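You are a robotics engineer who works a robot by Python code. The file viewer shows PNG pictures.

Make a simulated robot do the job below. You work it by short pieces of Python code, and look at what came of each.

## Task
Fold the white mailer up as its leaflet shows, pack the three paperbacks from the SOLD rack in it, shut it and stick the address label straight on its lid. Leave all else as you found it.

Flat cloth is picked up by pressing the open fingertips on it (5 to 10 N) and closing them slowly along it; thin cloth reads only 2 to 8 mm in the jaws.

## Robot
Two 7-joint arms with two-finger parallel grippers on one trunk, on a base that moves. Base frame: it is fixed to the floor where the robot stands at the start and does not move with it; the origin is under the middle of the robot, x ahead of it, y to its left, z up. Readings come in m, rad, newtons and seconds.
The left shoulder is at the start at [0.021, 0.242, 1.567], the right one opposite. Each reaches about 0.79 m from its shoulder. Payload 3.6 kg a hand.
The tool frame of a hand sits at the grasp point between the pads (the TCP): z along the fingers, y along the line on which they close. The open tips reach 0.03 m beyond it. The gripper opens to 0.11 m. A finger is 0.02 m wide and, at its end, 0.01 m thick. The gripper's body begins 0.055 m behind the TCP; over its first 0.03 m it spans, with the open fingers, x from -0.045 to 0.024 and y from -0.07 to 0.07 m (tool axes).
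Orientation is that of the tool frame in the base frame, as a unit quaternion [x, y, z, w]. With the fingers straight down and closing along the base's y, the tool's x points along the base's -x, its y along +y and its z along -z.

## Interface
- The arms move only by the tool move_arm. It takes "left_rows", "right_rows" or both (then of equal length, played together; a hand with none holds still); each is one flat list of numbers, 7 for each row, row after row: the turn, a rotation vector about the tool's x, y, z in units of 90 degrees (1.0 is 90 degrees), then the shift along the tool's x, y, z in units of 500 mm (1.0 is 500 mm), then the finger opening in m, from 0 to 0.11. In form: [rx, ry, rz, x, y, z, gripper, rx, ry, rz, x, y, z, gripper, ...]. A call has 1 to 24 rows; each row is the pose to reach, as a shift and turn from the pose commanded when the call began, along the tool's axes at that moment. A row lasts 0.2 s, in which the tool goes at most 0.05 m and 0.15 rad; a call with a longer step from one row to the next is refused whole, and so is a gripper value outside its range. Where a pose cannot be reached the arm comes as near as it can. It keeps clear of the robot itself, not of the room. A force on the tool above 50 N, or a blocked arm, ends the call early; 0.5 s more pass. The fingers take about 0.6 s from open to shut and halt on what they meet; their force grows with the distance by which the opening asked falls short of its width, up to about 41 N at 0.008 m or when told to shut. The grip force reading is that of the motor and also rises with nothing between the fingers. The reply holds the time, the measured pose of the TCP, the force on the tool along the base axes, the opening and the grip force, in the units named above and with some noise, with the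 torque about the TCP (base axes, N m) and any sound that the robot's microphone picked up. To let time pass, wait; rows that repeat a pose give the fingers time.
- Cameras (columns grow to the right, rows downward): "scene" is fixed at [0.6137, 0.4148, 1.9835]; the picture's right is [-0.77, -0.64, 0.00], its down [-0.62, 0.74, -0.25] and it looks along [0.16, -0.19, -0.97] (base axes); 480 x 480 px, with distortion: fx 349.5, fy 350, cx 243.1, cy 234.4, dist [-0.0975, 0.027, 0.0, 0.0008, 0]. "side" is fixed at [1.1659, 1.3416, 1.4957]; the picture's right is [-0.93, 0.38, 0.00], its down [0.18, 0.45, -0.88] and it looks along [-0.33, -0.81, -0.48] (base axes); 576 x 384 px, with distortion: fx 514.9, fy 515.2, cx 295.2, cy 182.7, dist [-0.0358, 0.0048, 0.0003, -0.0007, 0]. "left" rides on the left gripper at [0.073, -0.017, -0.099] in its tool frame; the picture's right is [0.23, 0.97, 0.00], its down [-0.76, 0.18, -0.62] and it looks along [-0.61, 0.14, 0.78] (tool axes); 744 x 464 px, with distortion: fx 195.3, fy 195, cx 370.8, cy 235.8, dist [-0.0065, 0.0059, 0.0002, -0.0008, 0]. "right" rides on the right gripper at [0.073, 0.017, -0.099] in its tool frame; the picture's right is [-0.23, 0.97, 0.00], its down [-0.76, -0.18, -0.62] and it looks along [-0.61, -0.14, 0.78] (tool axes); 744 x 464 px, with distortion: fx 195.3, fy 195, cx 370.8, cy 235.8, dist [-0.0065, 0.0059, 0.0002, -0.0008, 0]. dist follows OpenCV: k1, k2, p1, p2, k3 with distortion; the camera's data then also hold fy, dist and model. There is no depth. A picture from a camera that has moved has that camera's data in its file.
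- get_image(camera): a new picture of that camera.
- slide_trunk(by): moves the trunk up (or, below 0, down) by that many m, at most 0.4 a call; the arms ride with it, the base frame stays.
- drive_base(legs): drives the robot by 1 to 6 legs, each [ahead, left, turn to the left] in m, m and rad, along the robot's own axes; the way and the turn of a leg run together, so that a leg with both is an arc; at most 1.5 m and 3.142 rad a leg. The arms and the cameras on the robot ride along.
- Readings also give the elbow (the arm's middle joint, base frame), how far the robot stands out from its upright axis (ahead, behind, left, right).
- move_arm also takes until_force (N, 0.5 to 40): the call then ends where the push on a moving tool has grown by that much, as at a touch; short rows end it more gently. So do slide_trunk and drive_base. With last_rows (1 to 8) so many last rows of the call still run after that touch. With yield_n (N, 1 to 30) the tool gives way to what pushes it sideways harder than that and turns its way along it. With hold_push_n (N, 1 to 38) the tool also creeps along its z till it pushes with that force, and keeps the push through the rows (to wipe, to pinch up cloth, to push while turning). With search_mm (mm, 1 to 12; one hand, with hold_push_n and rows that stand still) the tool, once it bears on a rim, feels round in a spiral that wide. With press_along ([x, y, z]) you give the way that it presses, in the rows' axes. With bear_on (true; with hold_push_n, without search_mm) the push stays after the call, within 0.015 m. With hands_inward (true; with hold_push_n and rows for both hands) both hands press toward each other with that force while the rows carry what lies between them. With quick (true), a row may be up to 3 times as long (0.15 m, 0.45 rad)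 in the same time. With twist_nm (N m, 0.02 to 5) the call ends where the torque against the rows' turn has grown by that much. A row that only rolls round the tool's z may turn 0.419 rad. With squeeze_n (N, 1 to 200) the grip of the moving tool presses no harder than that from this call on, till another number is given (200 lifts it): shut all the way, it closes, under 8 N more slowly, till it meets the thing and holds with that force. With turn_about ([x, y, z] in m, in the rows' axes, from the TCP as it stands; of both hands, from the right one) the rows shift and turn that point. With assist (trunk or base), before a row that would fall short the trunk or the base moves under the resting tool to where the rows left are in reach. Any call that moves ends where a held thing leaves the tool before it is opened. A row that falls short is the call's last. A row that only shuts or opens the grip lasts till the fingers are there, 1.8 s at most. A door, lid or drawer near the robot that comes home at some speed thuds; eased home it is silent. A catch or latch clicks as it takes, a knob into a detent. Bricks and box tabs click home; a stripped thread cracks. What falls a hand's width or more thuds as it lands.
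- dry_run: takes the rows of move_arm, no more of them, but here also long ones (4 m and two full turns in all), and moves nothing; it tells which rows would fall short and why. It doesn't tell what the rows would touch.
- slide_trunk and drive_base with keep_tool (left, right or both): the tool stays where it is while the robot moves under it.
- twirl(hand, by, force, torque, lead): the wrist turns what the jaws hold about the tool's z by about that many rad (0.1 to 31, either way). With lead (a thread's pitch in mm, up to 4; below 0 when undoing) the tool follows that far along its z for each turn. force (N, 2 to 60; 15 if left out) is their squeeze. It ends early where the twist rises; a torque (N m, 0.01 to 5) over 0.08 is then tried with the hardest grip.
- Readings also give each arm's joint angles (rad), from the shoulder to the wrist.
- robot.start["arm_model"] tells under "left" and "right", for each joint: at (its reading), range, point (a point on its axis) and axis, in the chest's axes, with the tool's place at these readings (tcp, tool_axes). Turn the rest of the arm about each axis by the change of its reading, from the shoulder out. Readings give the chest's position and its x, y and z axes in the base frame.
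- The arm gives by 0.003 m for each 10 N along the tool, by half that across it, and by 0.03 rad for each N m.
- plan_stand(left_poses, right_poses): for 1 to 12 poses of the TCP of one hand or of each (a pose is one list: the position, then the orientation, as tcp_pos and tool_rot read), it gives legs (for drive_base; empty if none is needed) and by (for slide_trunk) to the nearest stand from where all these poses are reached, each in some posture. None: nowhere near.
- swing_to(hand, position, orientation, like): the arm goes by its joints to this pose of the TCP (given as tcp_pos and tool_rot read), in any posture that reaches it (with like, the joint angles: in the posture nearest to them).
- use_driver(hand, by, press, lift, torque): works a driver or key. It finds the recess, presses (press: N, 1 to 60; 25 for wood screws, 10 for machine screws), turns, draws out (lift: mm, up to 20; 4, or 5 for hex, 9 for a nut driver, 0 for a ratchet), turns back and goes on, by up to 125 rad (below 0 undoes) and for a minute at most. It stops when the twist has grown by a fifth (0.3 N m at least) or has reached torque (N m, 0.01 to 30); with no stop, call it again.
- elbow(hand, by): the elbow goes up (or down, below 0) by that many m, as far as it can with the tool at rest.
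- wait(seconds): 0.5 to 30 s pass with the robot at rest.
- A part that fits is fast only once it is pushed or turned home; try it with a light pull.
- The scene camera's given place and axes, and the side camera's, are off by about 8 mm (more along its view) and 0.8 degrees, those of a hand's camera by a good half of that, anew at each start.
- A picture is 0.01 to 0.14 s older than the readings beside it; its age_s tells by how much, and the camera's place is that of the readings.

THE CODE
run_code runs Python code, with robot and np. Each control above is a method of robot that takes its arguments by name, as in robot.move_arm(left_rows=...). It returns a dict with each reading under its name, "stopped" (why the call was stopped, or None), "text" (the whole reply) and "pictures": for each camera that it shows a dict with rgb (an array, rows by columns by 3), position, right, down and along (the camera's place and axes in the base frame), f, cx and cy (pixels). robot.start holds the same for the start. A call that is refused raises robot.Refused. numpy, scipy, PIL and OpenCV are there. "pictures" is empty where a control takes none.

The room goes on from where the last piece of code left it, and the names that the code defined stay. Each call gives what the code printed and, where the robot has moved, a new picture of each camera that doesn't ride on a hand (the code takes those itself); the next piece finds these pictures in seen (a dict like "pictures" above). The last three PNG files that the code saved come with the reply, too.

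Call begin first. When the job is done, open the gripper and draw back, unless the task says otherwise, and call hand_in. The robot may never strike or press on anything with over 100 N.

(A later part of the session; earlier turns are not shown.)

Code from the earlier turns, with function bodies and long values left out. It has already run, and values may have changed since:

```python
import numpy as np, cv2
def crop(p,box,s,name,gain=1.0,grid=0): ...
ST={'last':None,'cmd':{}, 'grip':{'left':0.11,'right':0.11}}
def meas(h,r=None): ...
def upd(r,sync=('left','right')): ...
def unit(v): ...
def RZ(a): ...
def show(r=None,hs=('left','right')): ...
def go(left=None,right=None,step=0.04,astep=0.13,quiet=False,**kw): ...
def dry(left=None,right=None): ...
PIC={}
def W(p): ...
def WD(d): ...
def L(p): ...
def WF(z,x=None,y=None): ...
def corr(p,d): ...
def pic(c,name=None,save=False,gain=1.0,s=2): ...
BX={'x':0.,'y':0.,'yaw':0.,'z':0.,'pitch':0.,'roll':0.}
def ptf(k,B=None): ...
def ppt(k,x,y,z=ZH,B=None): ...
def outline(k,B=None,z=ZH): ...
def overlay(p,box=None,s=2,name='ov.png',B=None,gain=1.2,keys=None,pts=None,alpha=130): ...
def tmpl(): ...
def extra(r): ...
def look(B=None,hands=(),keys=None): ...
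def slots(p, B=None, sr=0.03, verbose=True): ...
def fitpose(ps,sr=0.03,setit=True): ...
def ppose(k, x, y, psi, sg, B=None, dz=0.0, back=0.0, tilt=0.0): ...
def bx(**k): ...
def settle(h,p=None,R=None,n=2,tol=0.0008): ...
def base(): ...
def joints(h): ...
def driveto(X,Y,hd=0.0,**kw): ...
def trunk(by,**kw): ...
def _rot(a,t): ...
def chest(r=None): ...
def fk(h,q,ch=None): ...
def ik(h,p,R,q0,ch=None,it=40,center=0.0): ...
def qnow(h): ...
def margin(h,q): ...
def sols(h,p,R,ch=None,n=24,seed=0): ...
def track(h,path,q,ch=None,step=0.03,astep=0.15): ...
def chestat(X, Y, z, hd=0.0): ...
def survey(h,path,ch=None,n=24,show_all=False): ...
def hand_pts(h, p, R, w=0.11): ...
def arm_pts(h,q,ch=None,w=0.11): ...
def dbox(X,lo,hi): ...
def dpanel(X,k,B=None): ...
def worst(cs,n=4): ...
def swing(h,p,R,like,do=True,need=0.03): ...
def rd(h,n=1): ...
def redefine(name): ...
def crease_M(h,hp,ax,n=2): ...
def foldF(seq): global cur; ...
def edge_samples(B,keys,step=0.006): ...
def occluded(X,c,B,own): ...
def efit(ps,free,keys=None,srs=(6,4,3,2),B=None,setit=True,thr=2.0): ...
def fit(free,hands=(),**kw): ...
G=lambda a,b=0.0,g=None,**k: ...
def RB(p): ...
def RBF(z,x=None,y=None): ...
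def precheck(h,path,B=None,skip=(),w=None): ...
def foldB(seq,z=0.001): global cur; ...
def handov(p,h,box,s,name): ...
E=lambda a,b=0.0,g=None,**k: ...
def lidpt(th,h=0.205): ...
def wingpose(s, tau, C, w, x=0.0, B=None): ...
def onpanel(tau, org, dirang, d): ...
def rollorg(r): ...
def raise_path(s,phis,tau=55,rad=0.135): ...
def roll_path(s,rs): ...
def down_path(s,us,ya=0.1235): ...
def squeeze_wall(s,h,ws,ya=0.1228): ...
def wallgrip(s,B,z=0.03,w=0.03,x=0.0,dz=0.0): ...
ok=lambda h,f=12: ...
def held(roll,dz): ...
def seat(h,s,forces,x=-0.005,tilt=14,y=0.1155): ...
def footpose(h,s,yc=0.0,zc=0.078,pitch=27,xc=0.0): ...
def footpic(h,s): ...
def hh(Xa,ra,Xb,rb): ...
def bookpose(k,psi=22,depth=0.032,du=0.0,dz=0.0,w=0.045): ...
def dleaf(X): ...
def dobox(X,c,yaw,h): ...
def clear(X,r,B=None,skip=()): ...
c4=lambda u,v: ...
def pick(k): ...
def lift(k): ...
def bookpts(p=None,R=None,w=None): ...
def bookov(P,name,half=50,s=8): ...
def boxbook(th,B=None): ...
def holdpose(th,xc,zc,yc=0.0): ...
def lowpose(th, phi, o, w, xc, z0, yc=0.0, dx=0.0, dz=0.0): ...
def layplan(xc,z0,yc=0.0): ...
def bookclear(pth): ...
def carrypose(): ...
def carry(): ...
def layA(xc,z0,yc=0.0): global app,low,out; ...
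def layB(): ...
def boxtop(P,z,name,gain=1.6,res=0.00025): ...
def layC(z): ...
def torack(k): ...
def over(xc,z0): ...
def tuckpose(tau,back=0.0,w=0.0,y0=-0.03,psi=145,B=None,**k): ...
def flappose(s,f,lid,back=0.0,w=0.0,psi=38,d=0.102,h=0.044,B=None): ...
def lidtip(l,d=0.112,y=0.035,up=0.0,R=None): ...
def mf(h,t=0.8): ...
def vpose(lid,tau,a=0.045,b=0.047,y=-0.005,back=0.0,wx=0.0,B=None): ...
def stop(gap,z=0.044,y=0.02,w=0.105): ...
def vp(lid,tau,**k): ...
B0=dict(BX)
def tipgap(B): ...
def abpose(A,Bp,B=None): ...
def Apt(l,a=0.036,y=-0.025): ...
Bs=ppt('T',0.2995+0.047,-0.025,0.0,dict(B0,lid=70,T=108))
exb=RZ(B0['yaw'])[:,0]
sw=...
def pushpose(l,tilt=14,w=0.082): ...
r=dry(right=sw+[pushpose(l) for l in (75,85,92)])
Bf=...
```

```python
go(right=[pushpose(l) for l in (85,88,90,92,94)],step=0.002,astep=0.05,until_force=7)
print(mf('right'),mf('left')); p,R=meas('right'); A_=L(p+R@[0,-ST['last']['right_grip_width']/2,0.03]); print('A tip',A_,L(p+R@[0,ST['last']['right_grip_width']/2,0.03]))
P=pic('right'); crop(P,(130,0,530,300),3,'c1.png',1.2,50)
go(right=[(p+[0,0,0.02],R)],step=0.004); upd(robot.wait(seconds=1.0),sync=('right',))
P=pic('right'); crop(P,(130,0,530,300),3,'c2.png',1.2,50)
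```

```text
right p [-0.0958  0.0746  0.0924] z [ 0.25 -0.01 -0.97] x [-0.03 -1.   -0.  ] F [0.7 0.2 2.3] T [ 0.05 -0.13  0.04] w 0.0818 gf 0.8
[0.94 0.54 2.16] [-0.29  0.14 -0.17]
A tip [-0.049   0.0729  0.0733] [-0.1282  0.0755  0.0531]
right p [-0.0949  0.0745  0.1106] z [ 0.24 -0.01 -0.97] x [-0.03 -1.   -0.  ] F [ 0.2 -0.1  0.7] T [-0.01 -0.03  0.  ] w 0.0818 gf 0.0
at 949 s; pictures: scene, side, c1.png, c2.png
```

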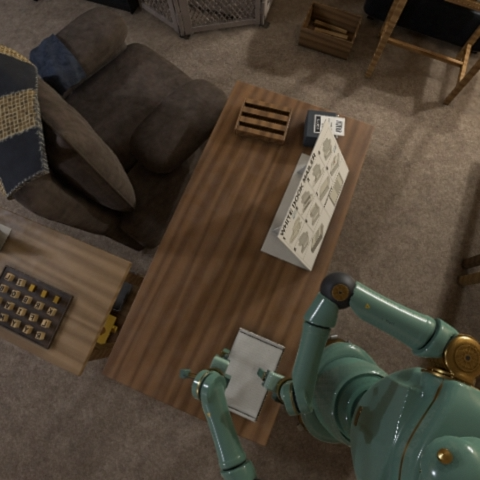

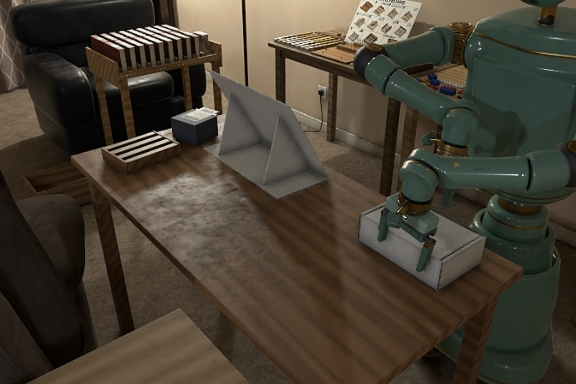

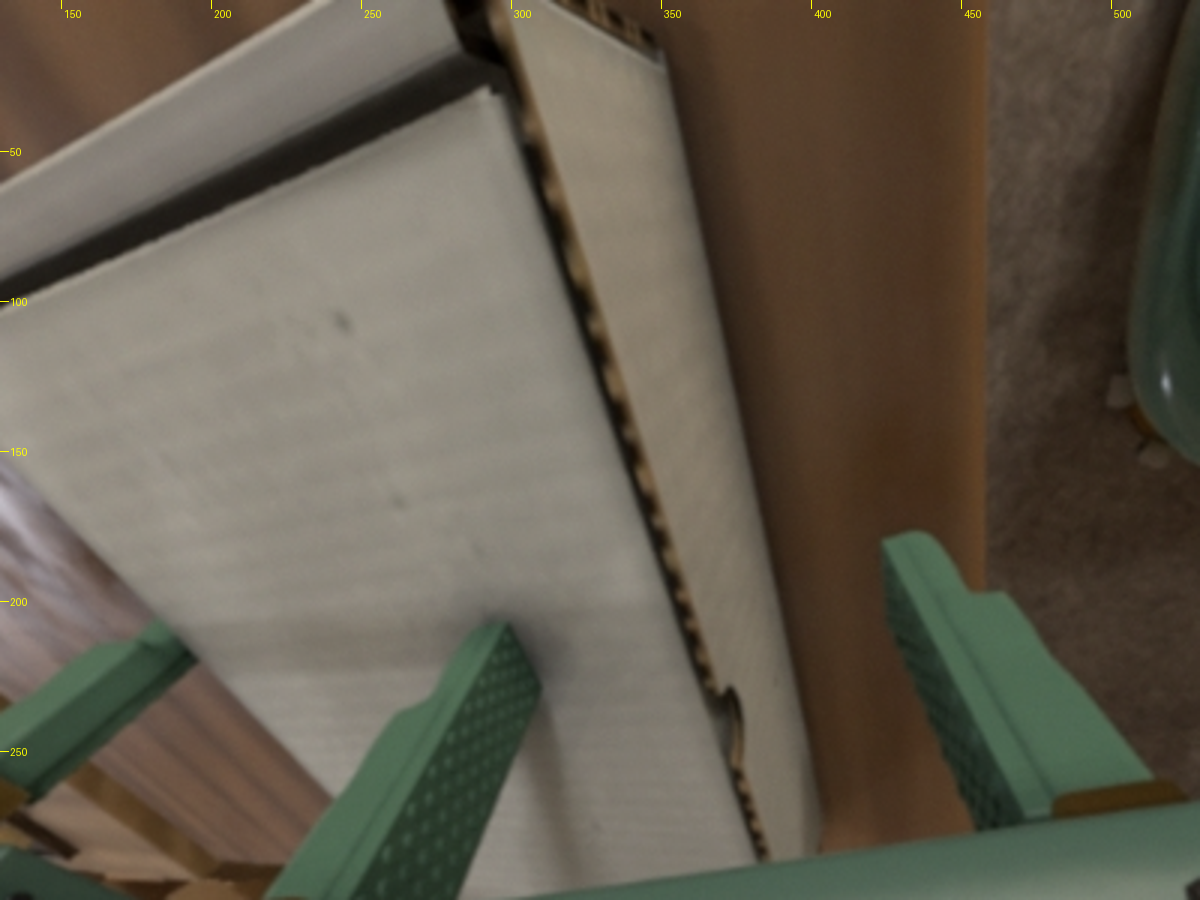

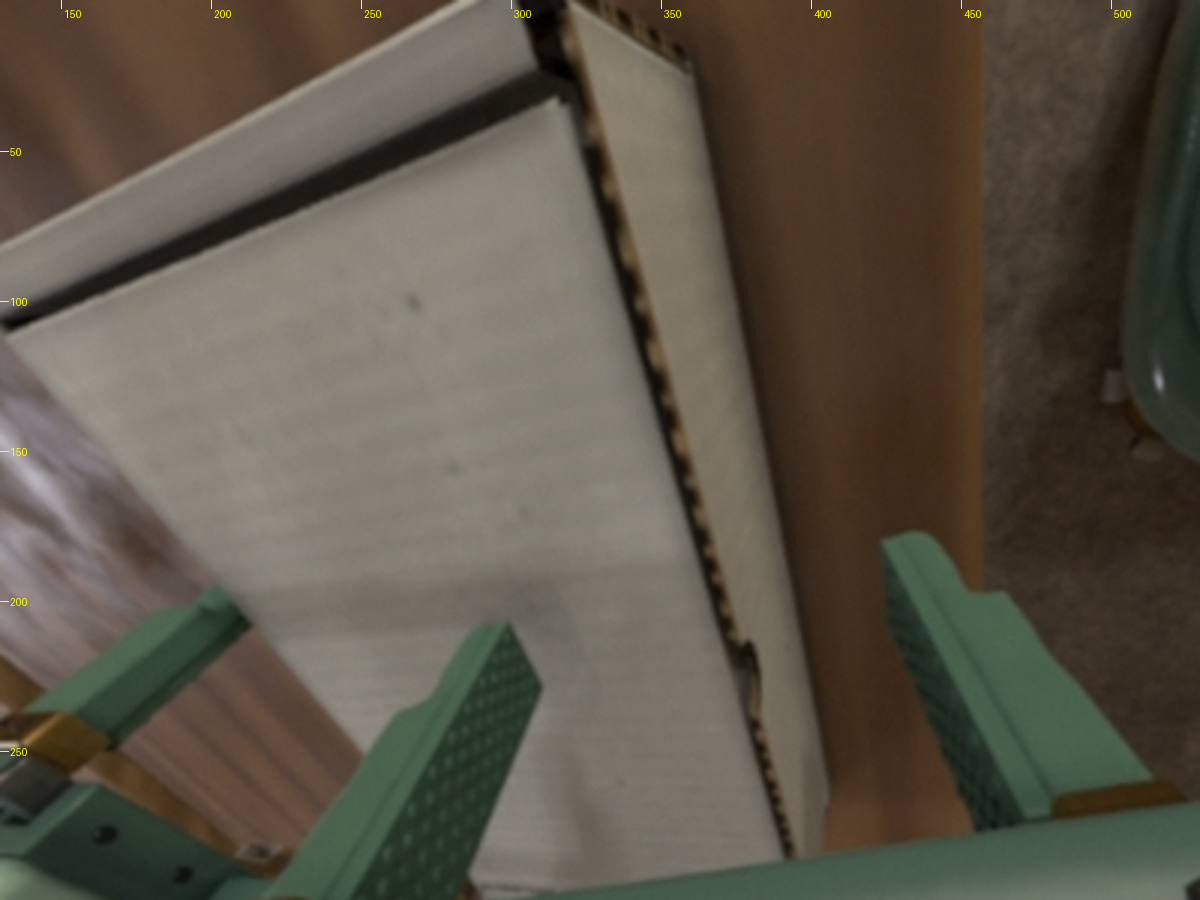

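```python
BX.update(lid=93,T=88,F=87,dL=89,dR=89,x=-0.0135)
v=(W(BP(-0.10,-0.06,0.16)),BF([0.15,0.15,-1],x=[0,-1,0]),0.10)
go(right=[(p+[0,0,0.06],R,0.10),v]); upd(robot.wait(seconds=0.5))
Bf=fit('x y yaw lid F B',hands=('right','left'),setit=False,srs=(4,3,2))
P=PIC['right']; crop(P,(150,0,550,300),4,'c1.png',1.2,50); overlay(P,(150,0,550,300),4,'c2.png',Bf,keys=['F','lid','SR','MR','SL','ML'],alpha=90)
```

```text
right p [-0.1147  0.0395  0.1612] z [ 0.16  0.15 -0.98] x [-0.01 -0.99 -0.15] F [-0.4  0.2  1. ] T [-0.01 -0.01 -0.02] w 0.0996 gf 0.0
fit {'x': -0.0137, 'y': 0.0932, 'yaw': -1.5, 'lid': 86.4, 'F': 91.1, 'B': 89.8} med px 0.42 n 240
at 950 s; pictures: scene, side, c1.png, c2.png
```

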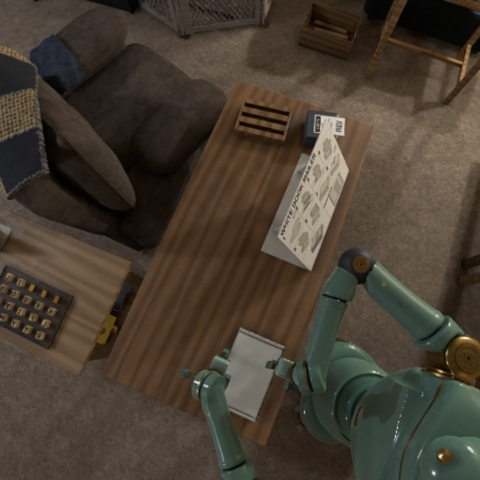

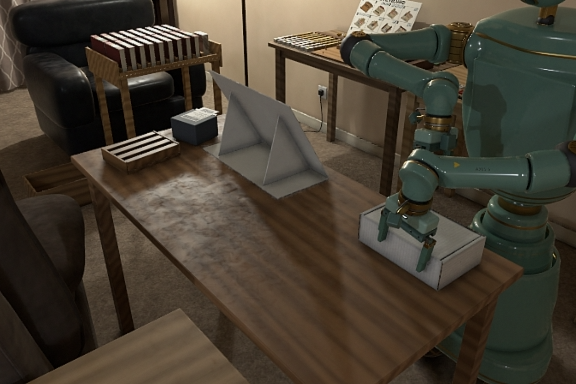

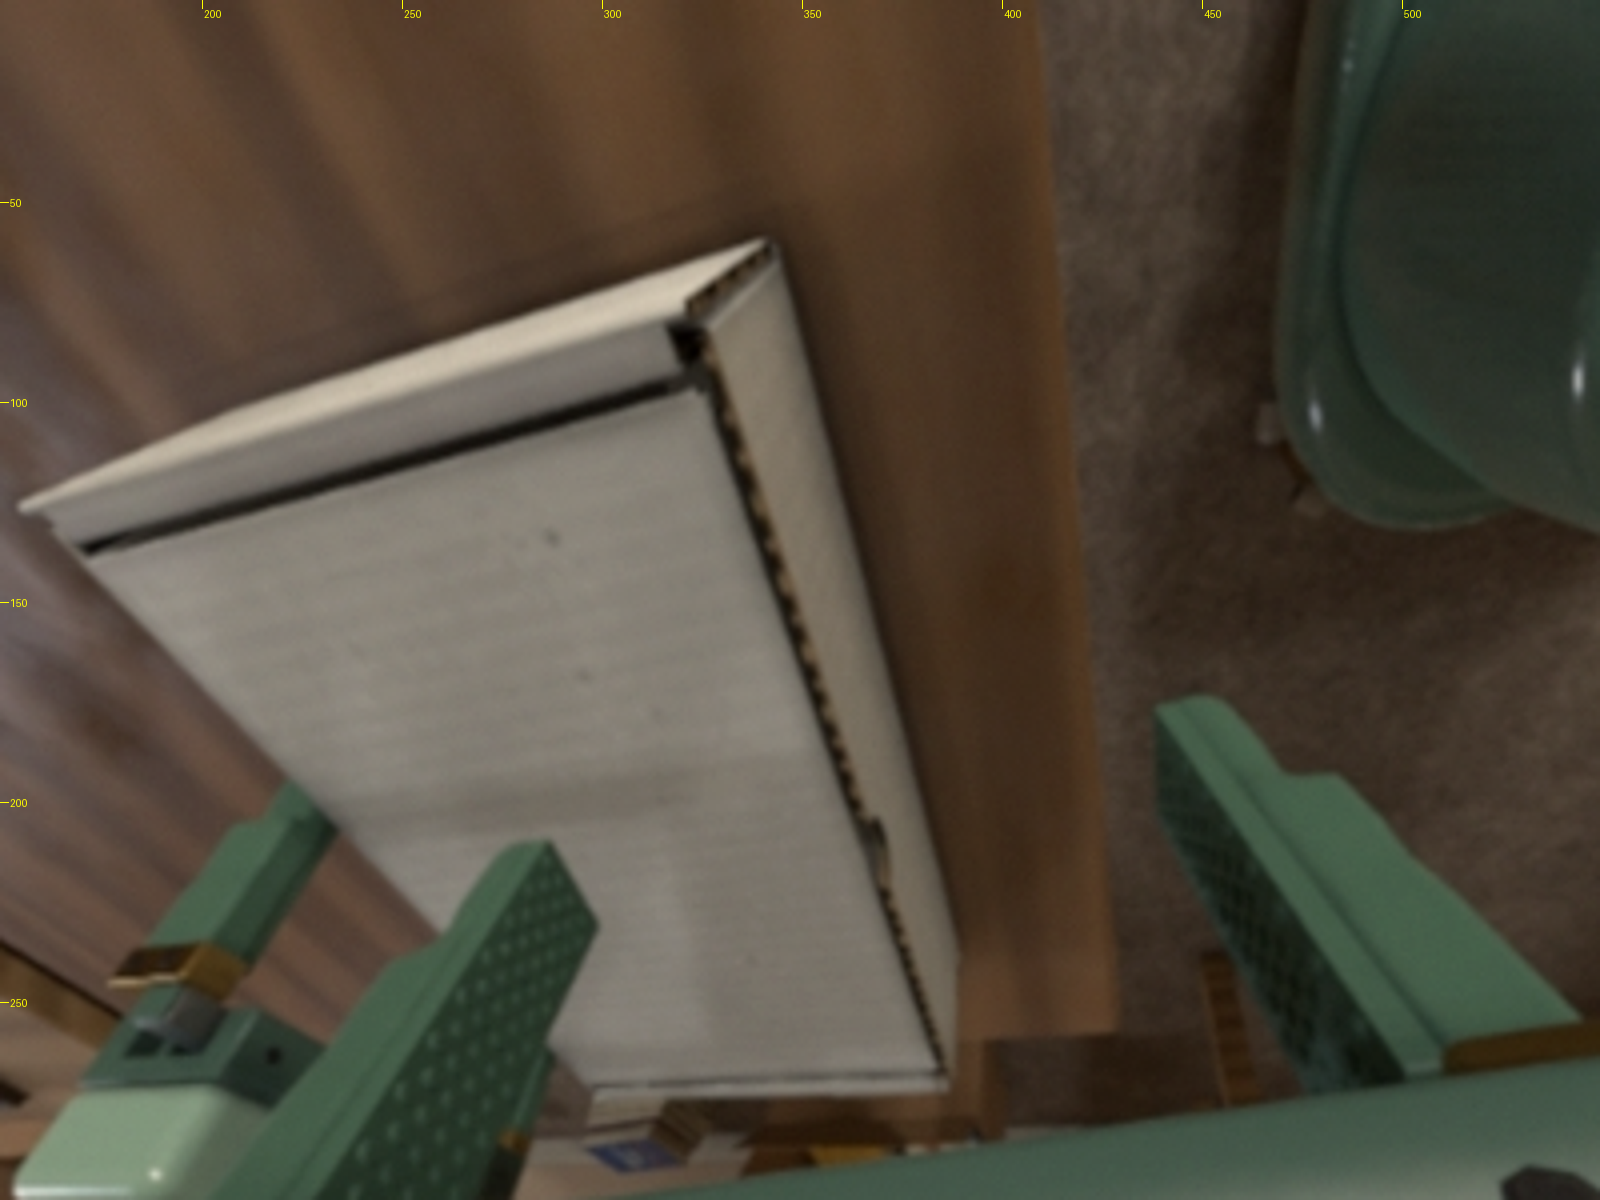

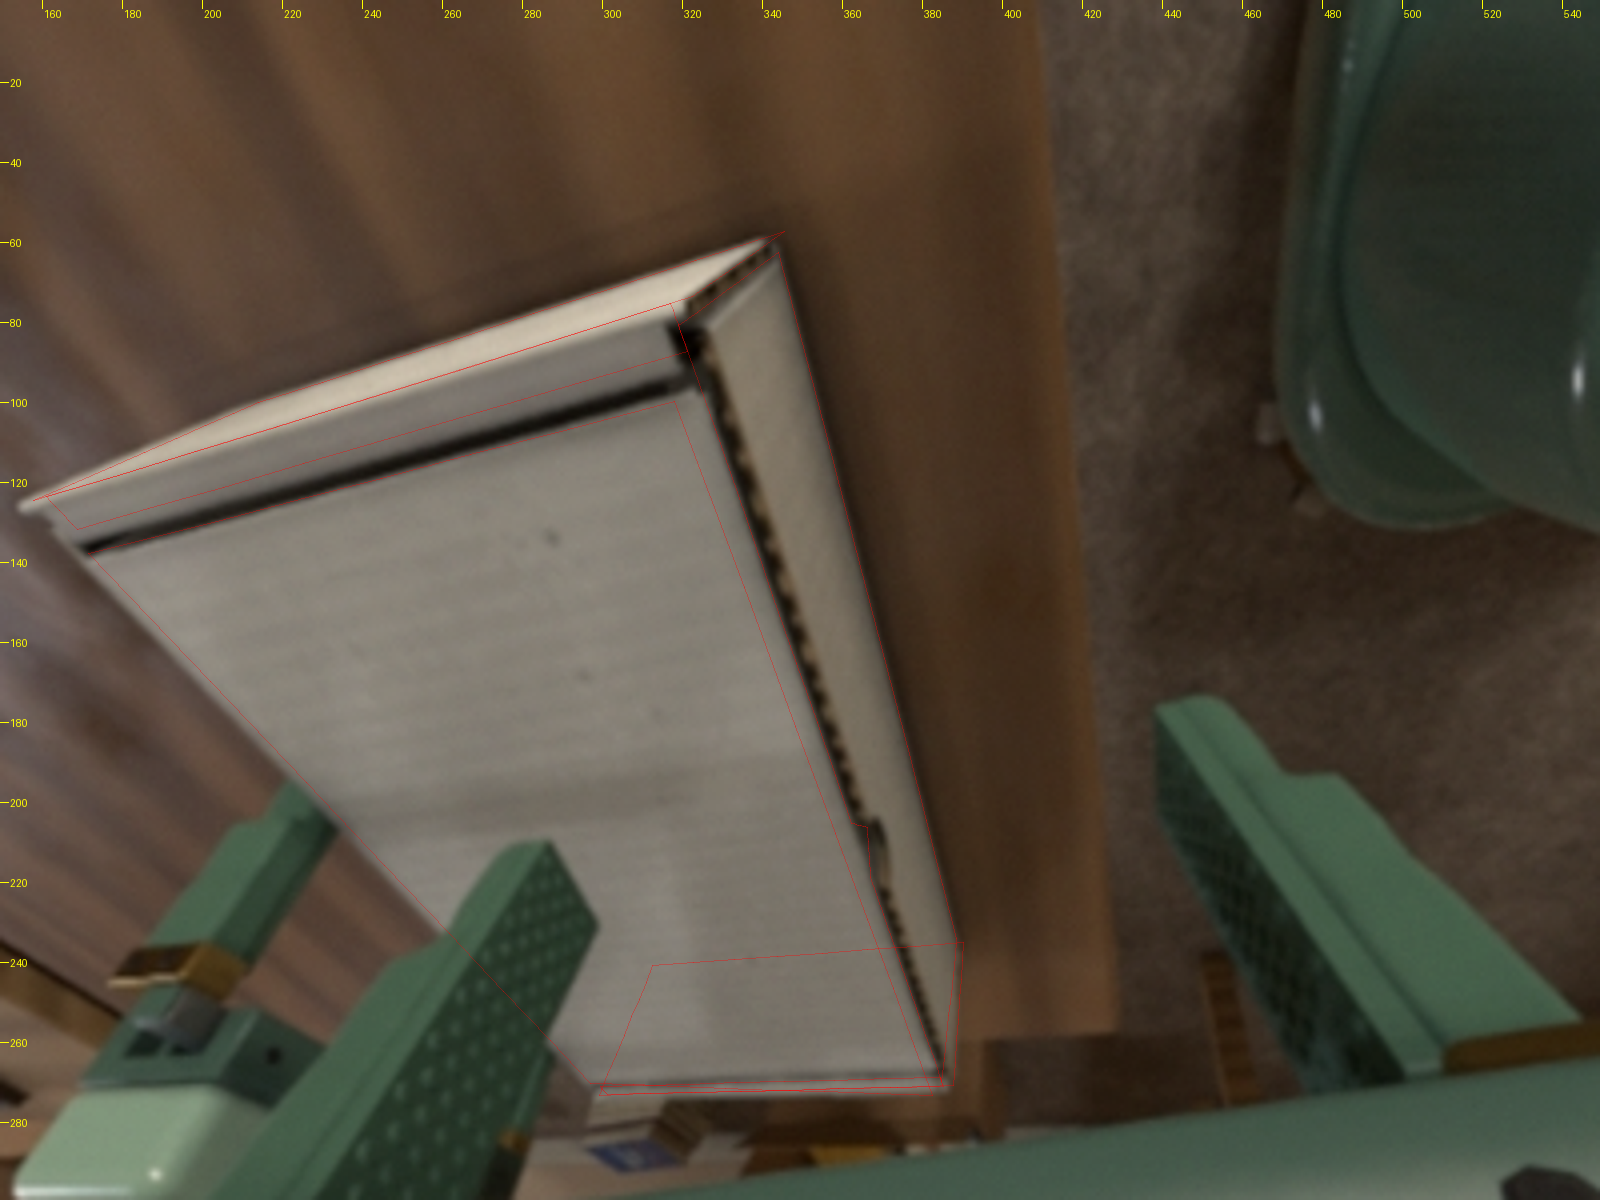

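```python
BX.update(x=-0.0135,y=0.095,yaw=-1.6,lid=92,F=88,B=89)
Rf=BF([0.45,0.0,-1],x=[0,-1,0])
def fw(gap): return (tipP(BP(-0.0775-0.009-gap,-0.025,0.056),Rf),Rf,0.0)
pp=[(fw(0.02)[0]+[0,0,0.06],Rf,0.0),fw(0.012)]
precheck('right',pp,arm=True); r=dry(right=pp+[fw(-0.006)])
if 'every row' in r['text']:
    go(right=pp,step=0.02); go(right=[fw(-0.008)],step=0.001,until_force=6); print(mf('right'),mf('left'))
    P=pic('right'); crop(P,(200,0,500,240),4,'c1.png',1.2,50)
    go(right=[fw(0.015),pp[0],v],step=0.02); upd(robot.wait(seconds=0.5)); P=pic('right'); crop(P,(150,0,550,300),4,'c2.png',1.2,50)
```

```text
ik err 0.0 marg 0.35 qend [ 1.67  0.19 -1.92  2.07  1.45 -1.76  0.99]
  clear [('F', 0.012), ('T', 0.017), ('lid', 0.021), ('table', 0.054)]
  arm [('leaf', 0.134), ('F', 0.165), ('lid', 0.168), ('T', 0.169)]
dry: every row is in reach
right p [-0.1252  0.0721  0.0875] z [ 0.42 -0.01 -0.91] x [-0.03 -1.   -0.  ] F [ 4.9 -0.8  9.6] T [-0.02 -0.36 -0.02] w 0.0402 gf 4.6
  >> stopped in row 1 (right hand): the force on the tool changed by as much as was asked; the commanded pose now lies on the row's line, as far along as the tool got
right p [-0.1199  0.0722  0.092 ] z [ 0.45 -0.01 -0.89] x [-0.03 -1.    0.  ] F [ 8.1 -3.2 14.1] T [-0.11 -0.31 -0.05] w 0.0084 gf 4.9
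[ 4.65 -0.49 12.47] [-0.21  0.15 -0.29]
right p [-0.1171  0.04    0.1583] z [ 0.13  0.15 -0.98] x [-0.01 -0.99 -0.15] F [ 0.2 -0.2  0. ] T [-0.02  0.04  0.  ] w 0.1 gf 0.1
at 958 s; pictures: scene, side, c1.png, c2.png
```

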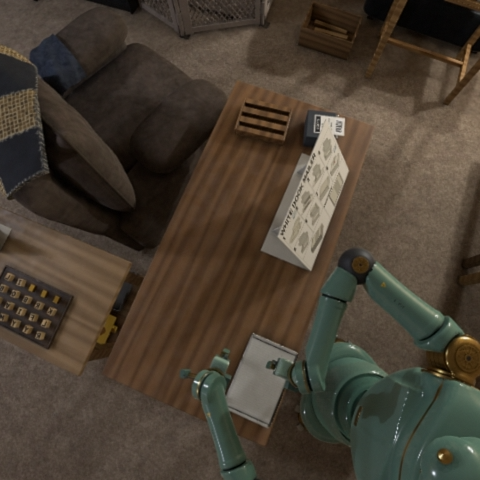

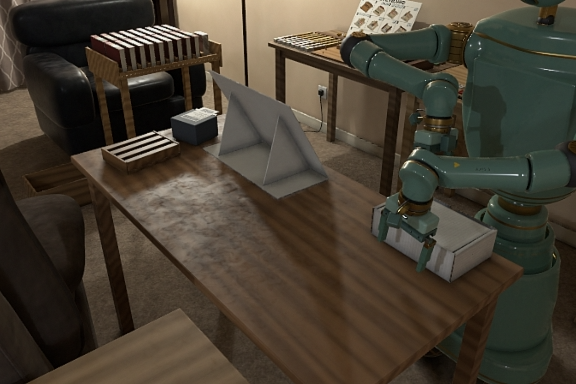

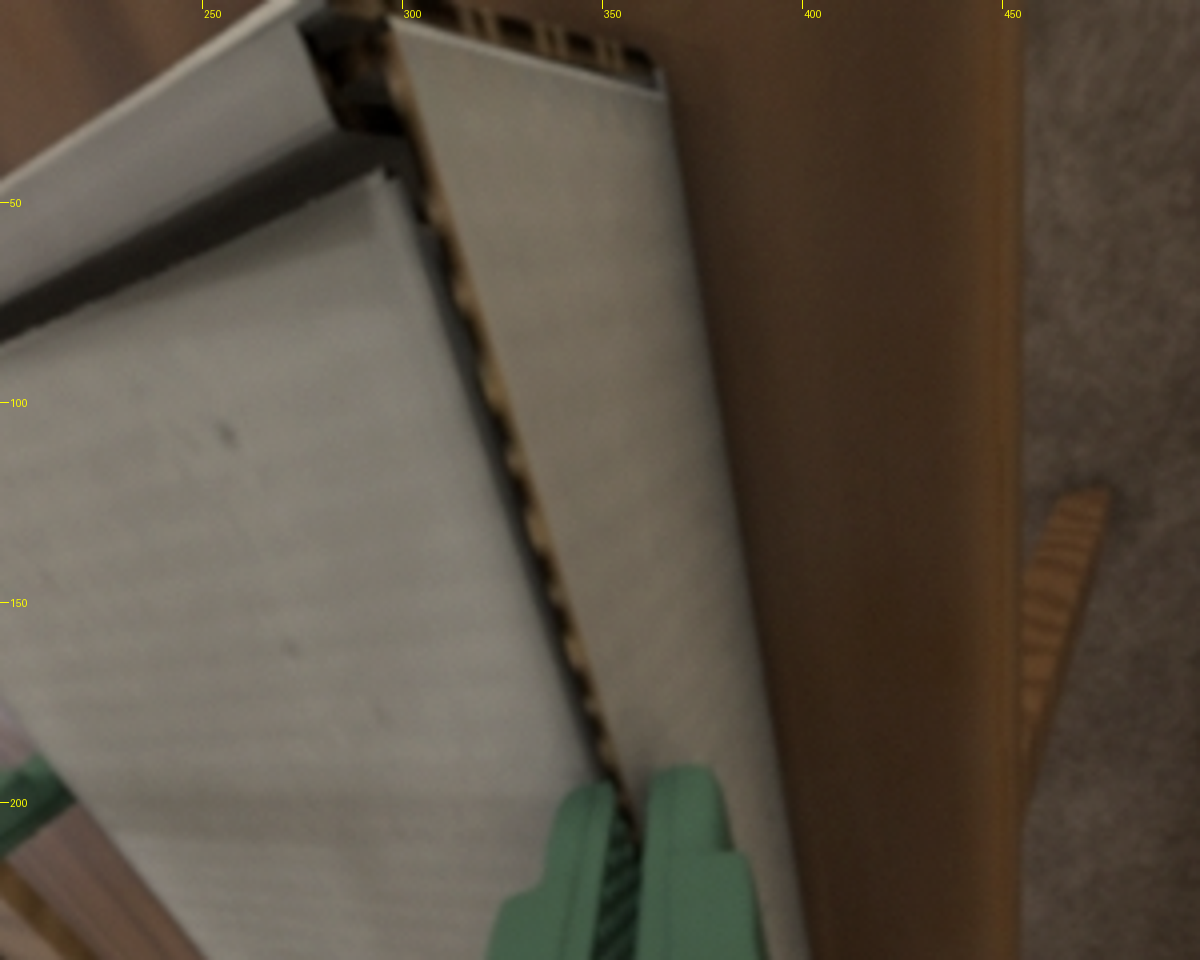

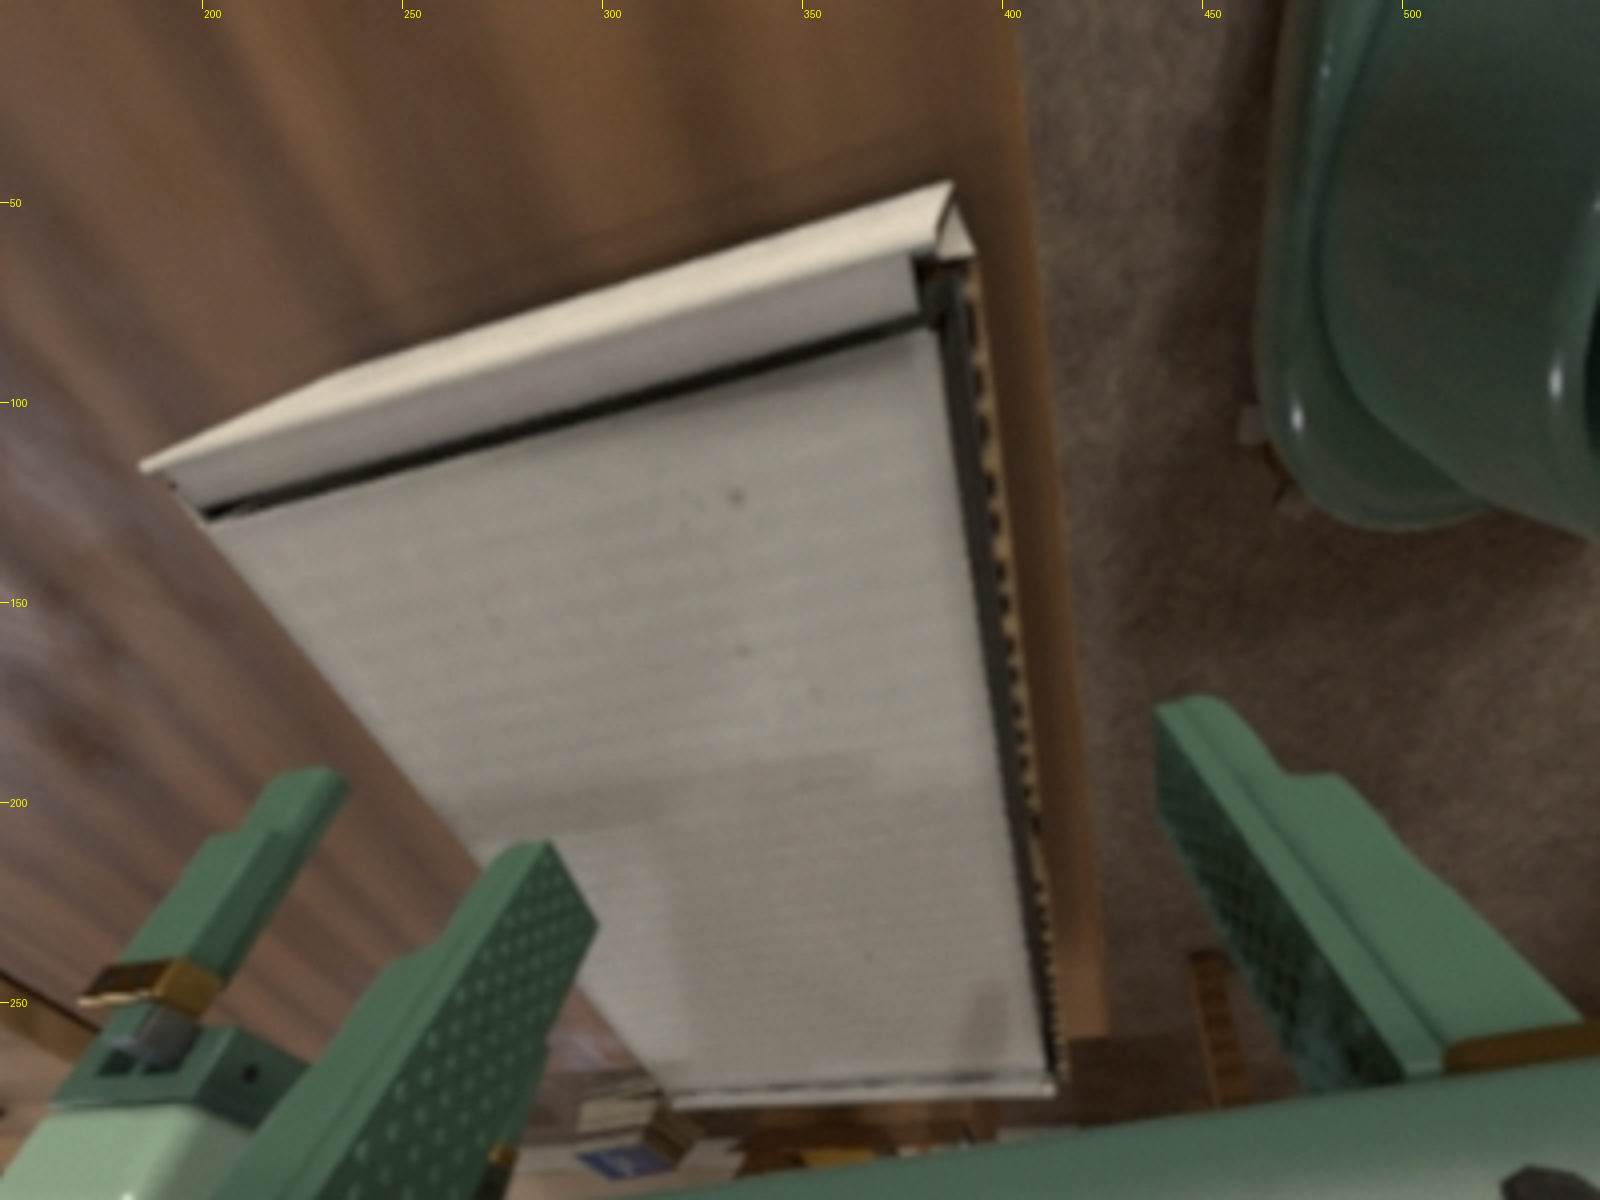

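```python
go(right=[(None,None,0.0)]*8,squeeze_n=200,quiet=True); show(hs=['right'])
s=pic('scene'); d=pic('side'); P=pic('right')
BX.update(x=-0.046,y=0.095,yaw=0.5,lid=93,F=85,B=89)
Bf=fit('x y yaw',hands=('right','left'),srs=(8,6,4,3,2)); look(hands=('right',))
```

```text
right p [-0.1167  0.039   0.1574] z [ 0.14  0.15 -0.98] x [-0.01 -0.99 -0.15] F [-0.7  0.   0.1] T [-0.01 -0.04  0.02] w 0.0001 gf 31.1
fit {'x': -0.0527, 'y': 0.0945, 'yaw': -0.9} med px 0.75 n 259
at 960 s; pictures: scene, side, fx.png, right.png
```

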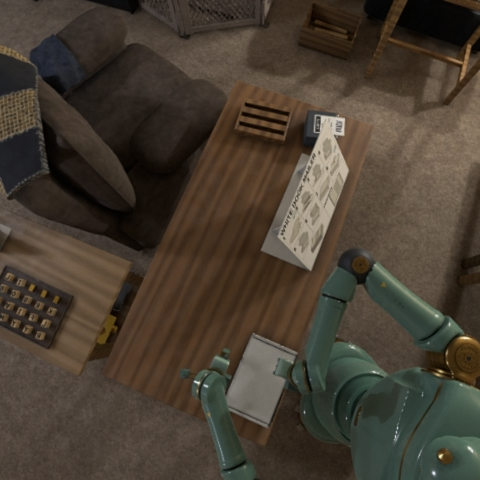

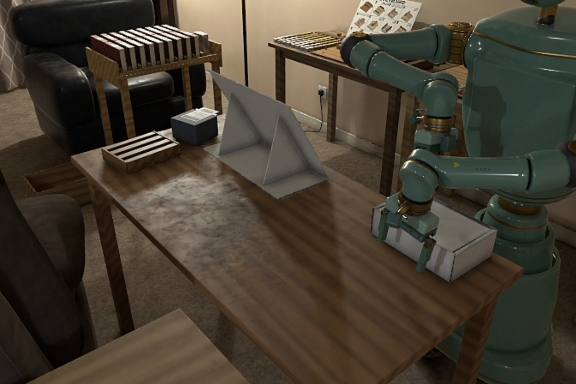

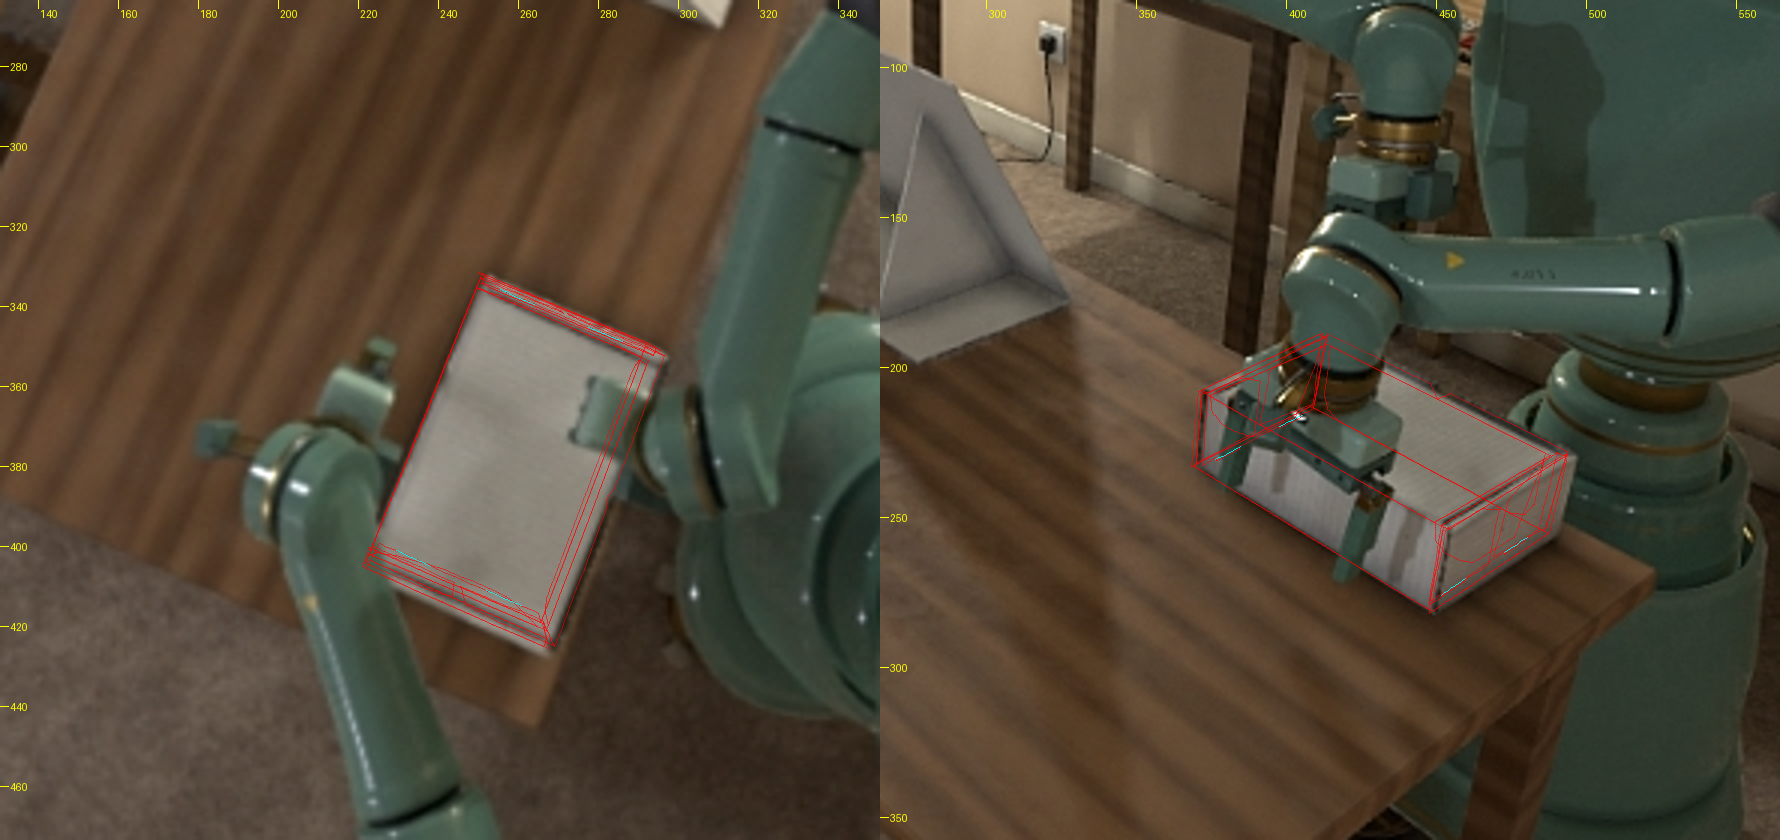

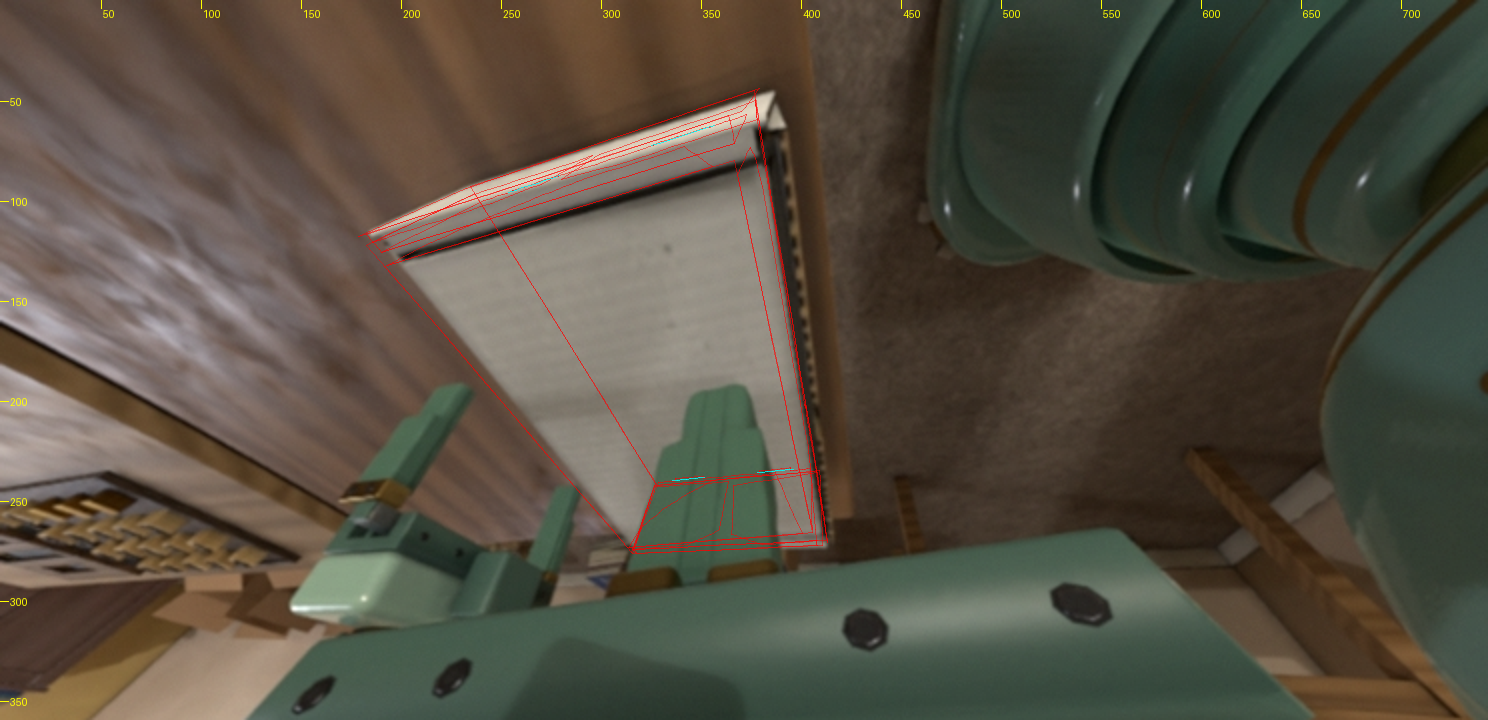

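```python
BX.update(x=-0.060,y=0.0955,yaw=0,F=84)
def fw(X): return (tipP([X,0.096,0.056],Rf),Rf,0.0)
Rf=WF([0.45,0.0,-1],x=[0,-1,0])
pp=[(fw(-0.178)[0]+[0,0,0.07],Rf,0.0),fw(-0.172)]
precheck('right',pp,arm=True); r=dry(right=pp+[fw(-0.09)])
if 'every row' in r['text']:
    go(right=pp[:1],step=0.02,quiet=True); go(right=pp[1:],step=0.005,until_force=3)
    if ST['ok']:
        go(right=[fw(-0.112)],step=0.003,until_force=5); show(hs=['left'])
        go(right=[fw(-0.088)],step=0.001,until_force=5); print(mf('right'),mf('left'))
        P=pic('right'); crop(P,(200,0,500,240),4,'c1.png',1.2,50)
```

```text
ik err 0.0 marg 0.26 qend [ 1.7   0.04 -1.99  2.16  1.5  -1.83  1.23]
  clear [('F', 0.021), ('T', 0.031), ('lid', 0.033), ('table', 0.059)]
  arm [('leaf', 0.136), ('F', 0.169), ('lid', 0.178), ('T', 0.179)]
dry: every row is in reach
  >> right hand out of reach, approached as far as the arm can: row 9 (row 9: the arm would meet the robot's body; short by 0.004 m and 0.0 rad)
  off right 0.0319 0.001
right p [-0.1892  0.0967  0.1149] z [ 0.41  0.   -0.91] x [-0. -1. -0.] F [-0.3  0.1  0.7] T [-0.01  0.03  0.02] w 0.0001 gf 32.1
at 964 s; pictures: scene, side
```

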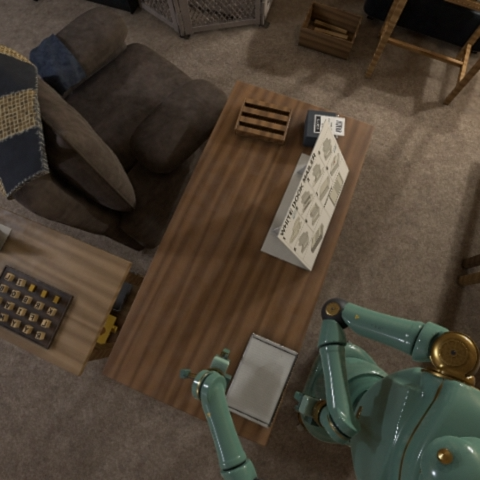

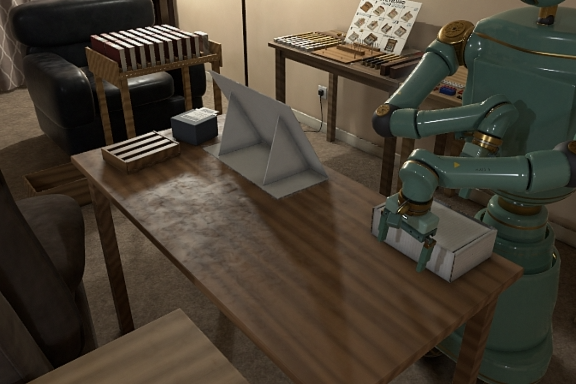

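```python
Rf=WF([0.22,0.0,-1],x=[0,-1,0])
def fw(X,z=0.058): return (tipP([X,0.096,z],Rf),Rf,0.0)
pp=[fw(-0.172,0.09),fw(-0.168)]
precheck('right',pp,arm=True); r=dry(right=pp+[fw(-0.09)])
if 'every row' in r['text']:
    go(right=pp[:1],step=0.01,astep=0.06,quiet=True); go(right=pp[1:],step=0.005,until_force=3)
    if ST['ok']:
        go(right=[fw(-0.112)],step=0.003,until_force=5); show(hs=['left'])
        go(right=[fw(-0.088)],step=0.001,until_force=5); print(mf('right'),mf('left'))
        P=pic('right'); crop(P,(200,0,500,240),4,'c1.png',1.2,50)
```

```text
ik err 0.0 marg 0.2 qend [ 1.17  0.17 -1.46  2.07  1.73 -2.4   1.05]
  clear [('F', 0.016), ('T', 0.026), ('lid', 0.028), ('table', 0.06)]
  arm [('leaf', 0.109), ('F', 0.13), ('SR', 0.131), ('MR', 0.131)]
dry: every row is in reach
right p [-0.1715  0.095   0.0882] z [ 0.21 -0.   -0.98] x [-0. -1.  0.] F [ 0.2 -0.1 -1. ] T [-0.02 -0.02  0.  ] w 0.0001 gf 31.7
right p [-0.1181  0.0973  0.0882] z [ 0.21 -0.   -0.98] x [-0. -1.  0.] F [-1.8 -1.   0.7] T [ 0.01  0.07 -0.04] w 0.0001 gf 31.7
left p [0.0775 0.1175 0.0736] z [-0.   -0.13 -0.99] x [ 1.   -0.03  0.  ] F [ 0.6 -0.6 -0.1] T [0.02 0.   0.01] w 0.1053 gf 0.1
  >> stopped in row 15 (right hand): the force on the tool changed by as much as was asked; the commanded pose now lies on the row's line, as far along as the tool got
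right p [-0.1051  0.0956  0.0876] z [ 0.21 -0.   -0.98] x [ 0. -1.  0.] F [-1.6 -0.1  2. ] T [ 0.    0.07 -0.01] w 0.0001 gf 32.3
[-2.07  0.16  1.53] [ 1.97 -0.04  1.  ]
at 977 s; pictures: scene, side, c1.png
```

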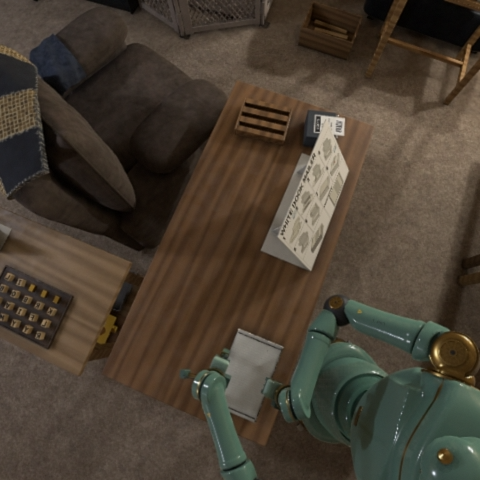

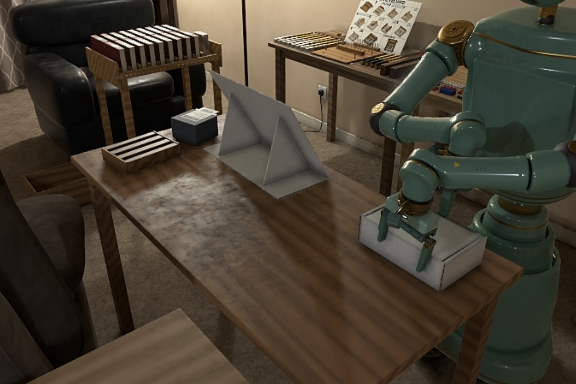

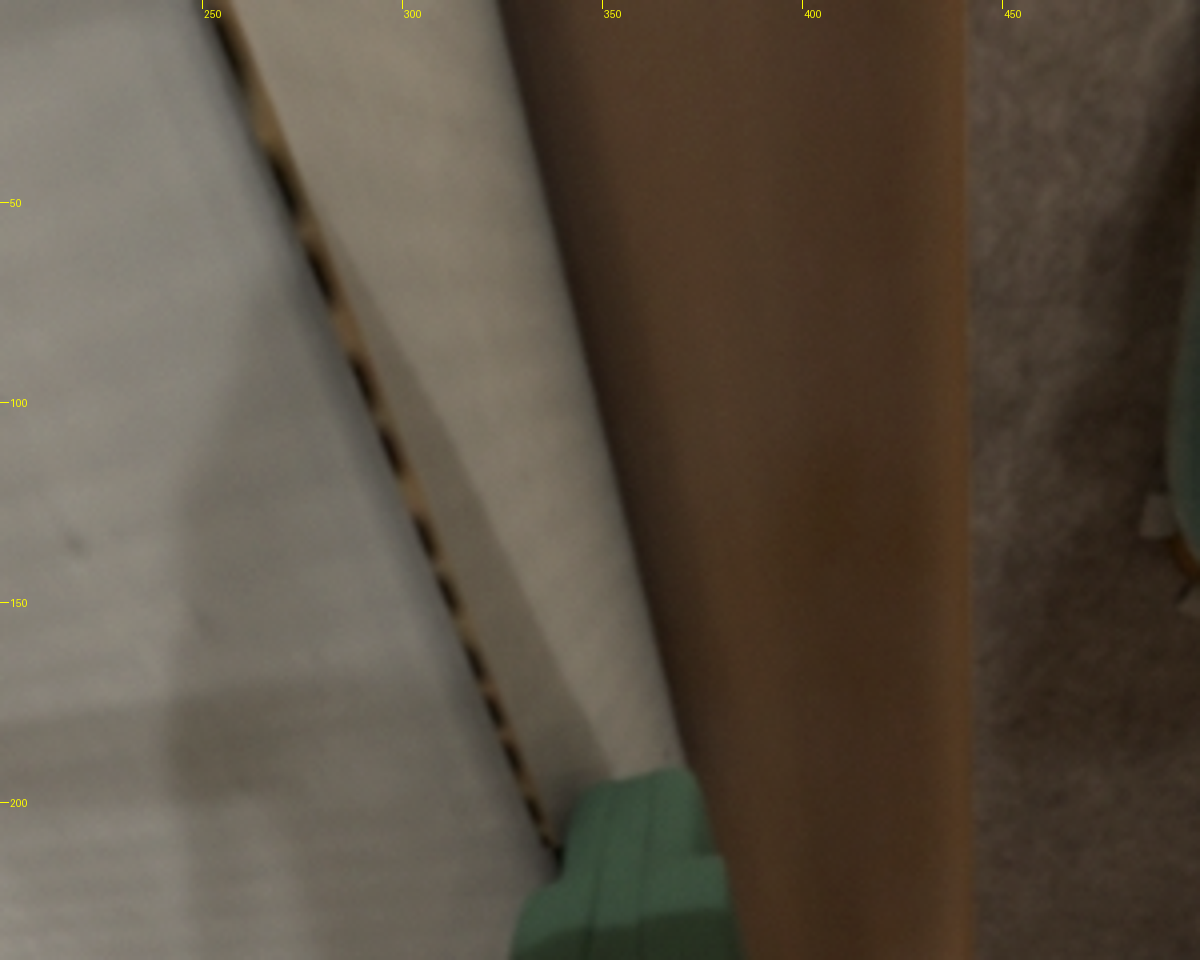

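```python
go(right=[fw(-0.125)],step=0.005,quiet=True); go(right=[fw(-0.128,0.12),(v[0],v[1],0.0)],step=0.025); go(right=[v]+[v]*3,quiet=True)
BX.update(x=-0.0125,y=0.096,yaw=-1.6,F=89.5,B=89.5,lid=92)
P=pic('right'); crop(P,(150,0,550,300),4,'c2.png',1.2,50)
```

```text
right p [-0.1187  0.0395  0.1592] z [ 0.16  0.15 -0.98] x [-0.01 -0.99 -0.15] F [ 0.2  0.3 -0.8] T [-0.02 -0.03  0.02] w 0.0001 gf 32.5
at 981 s; pictures: scene, side, c2.png
```

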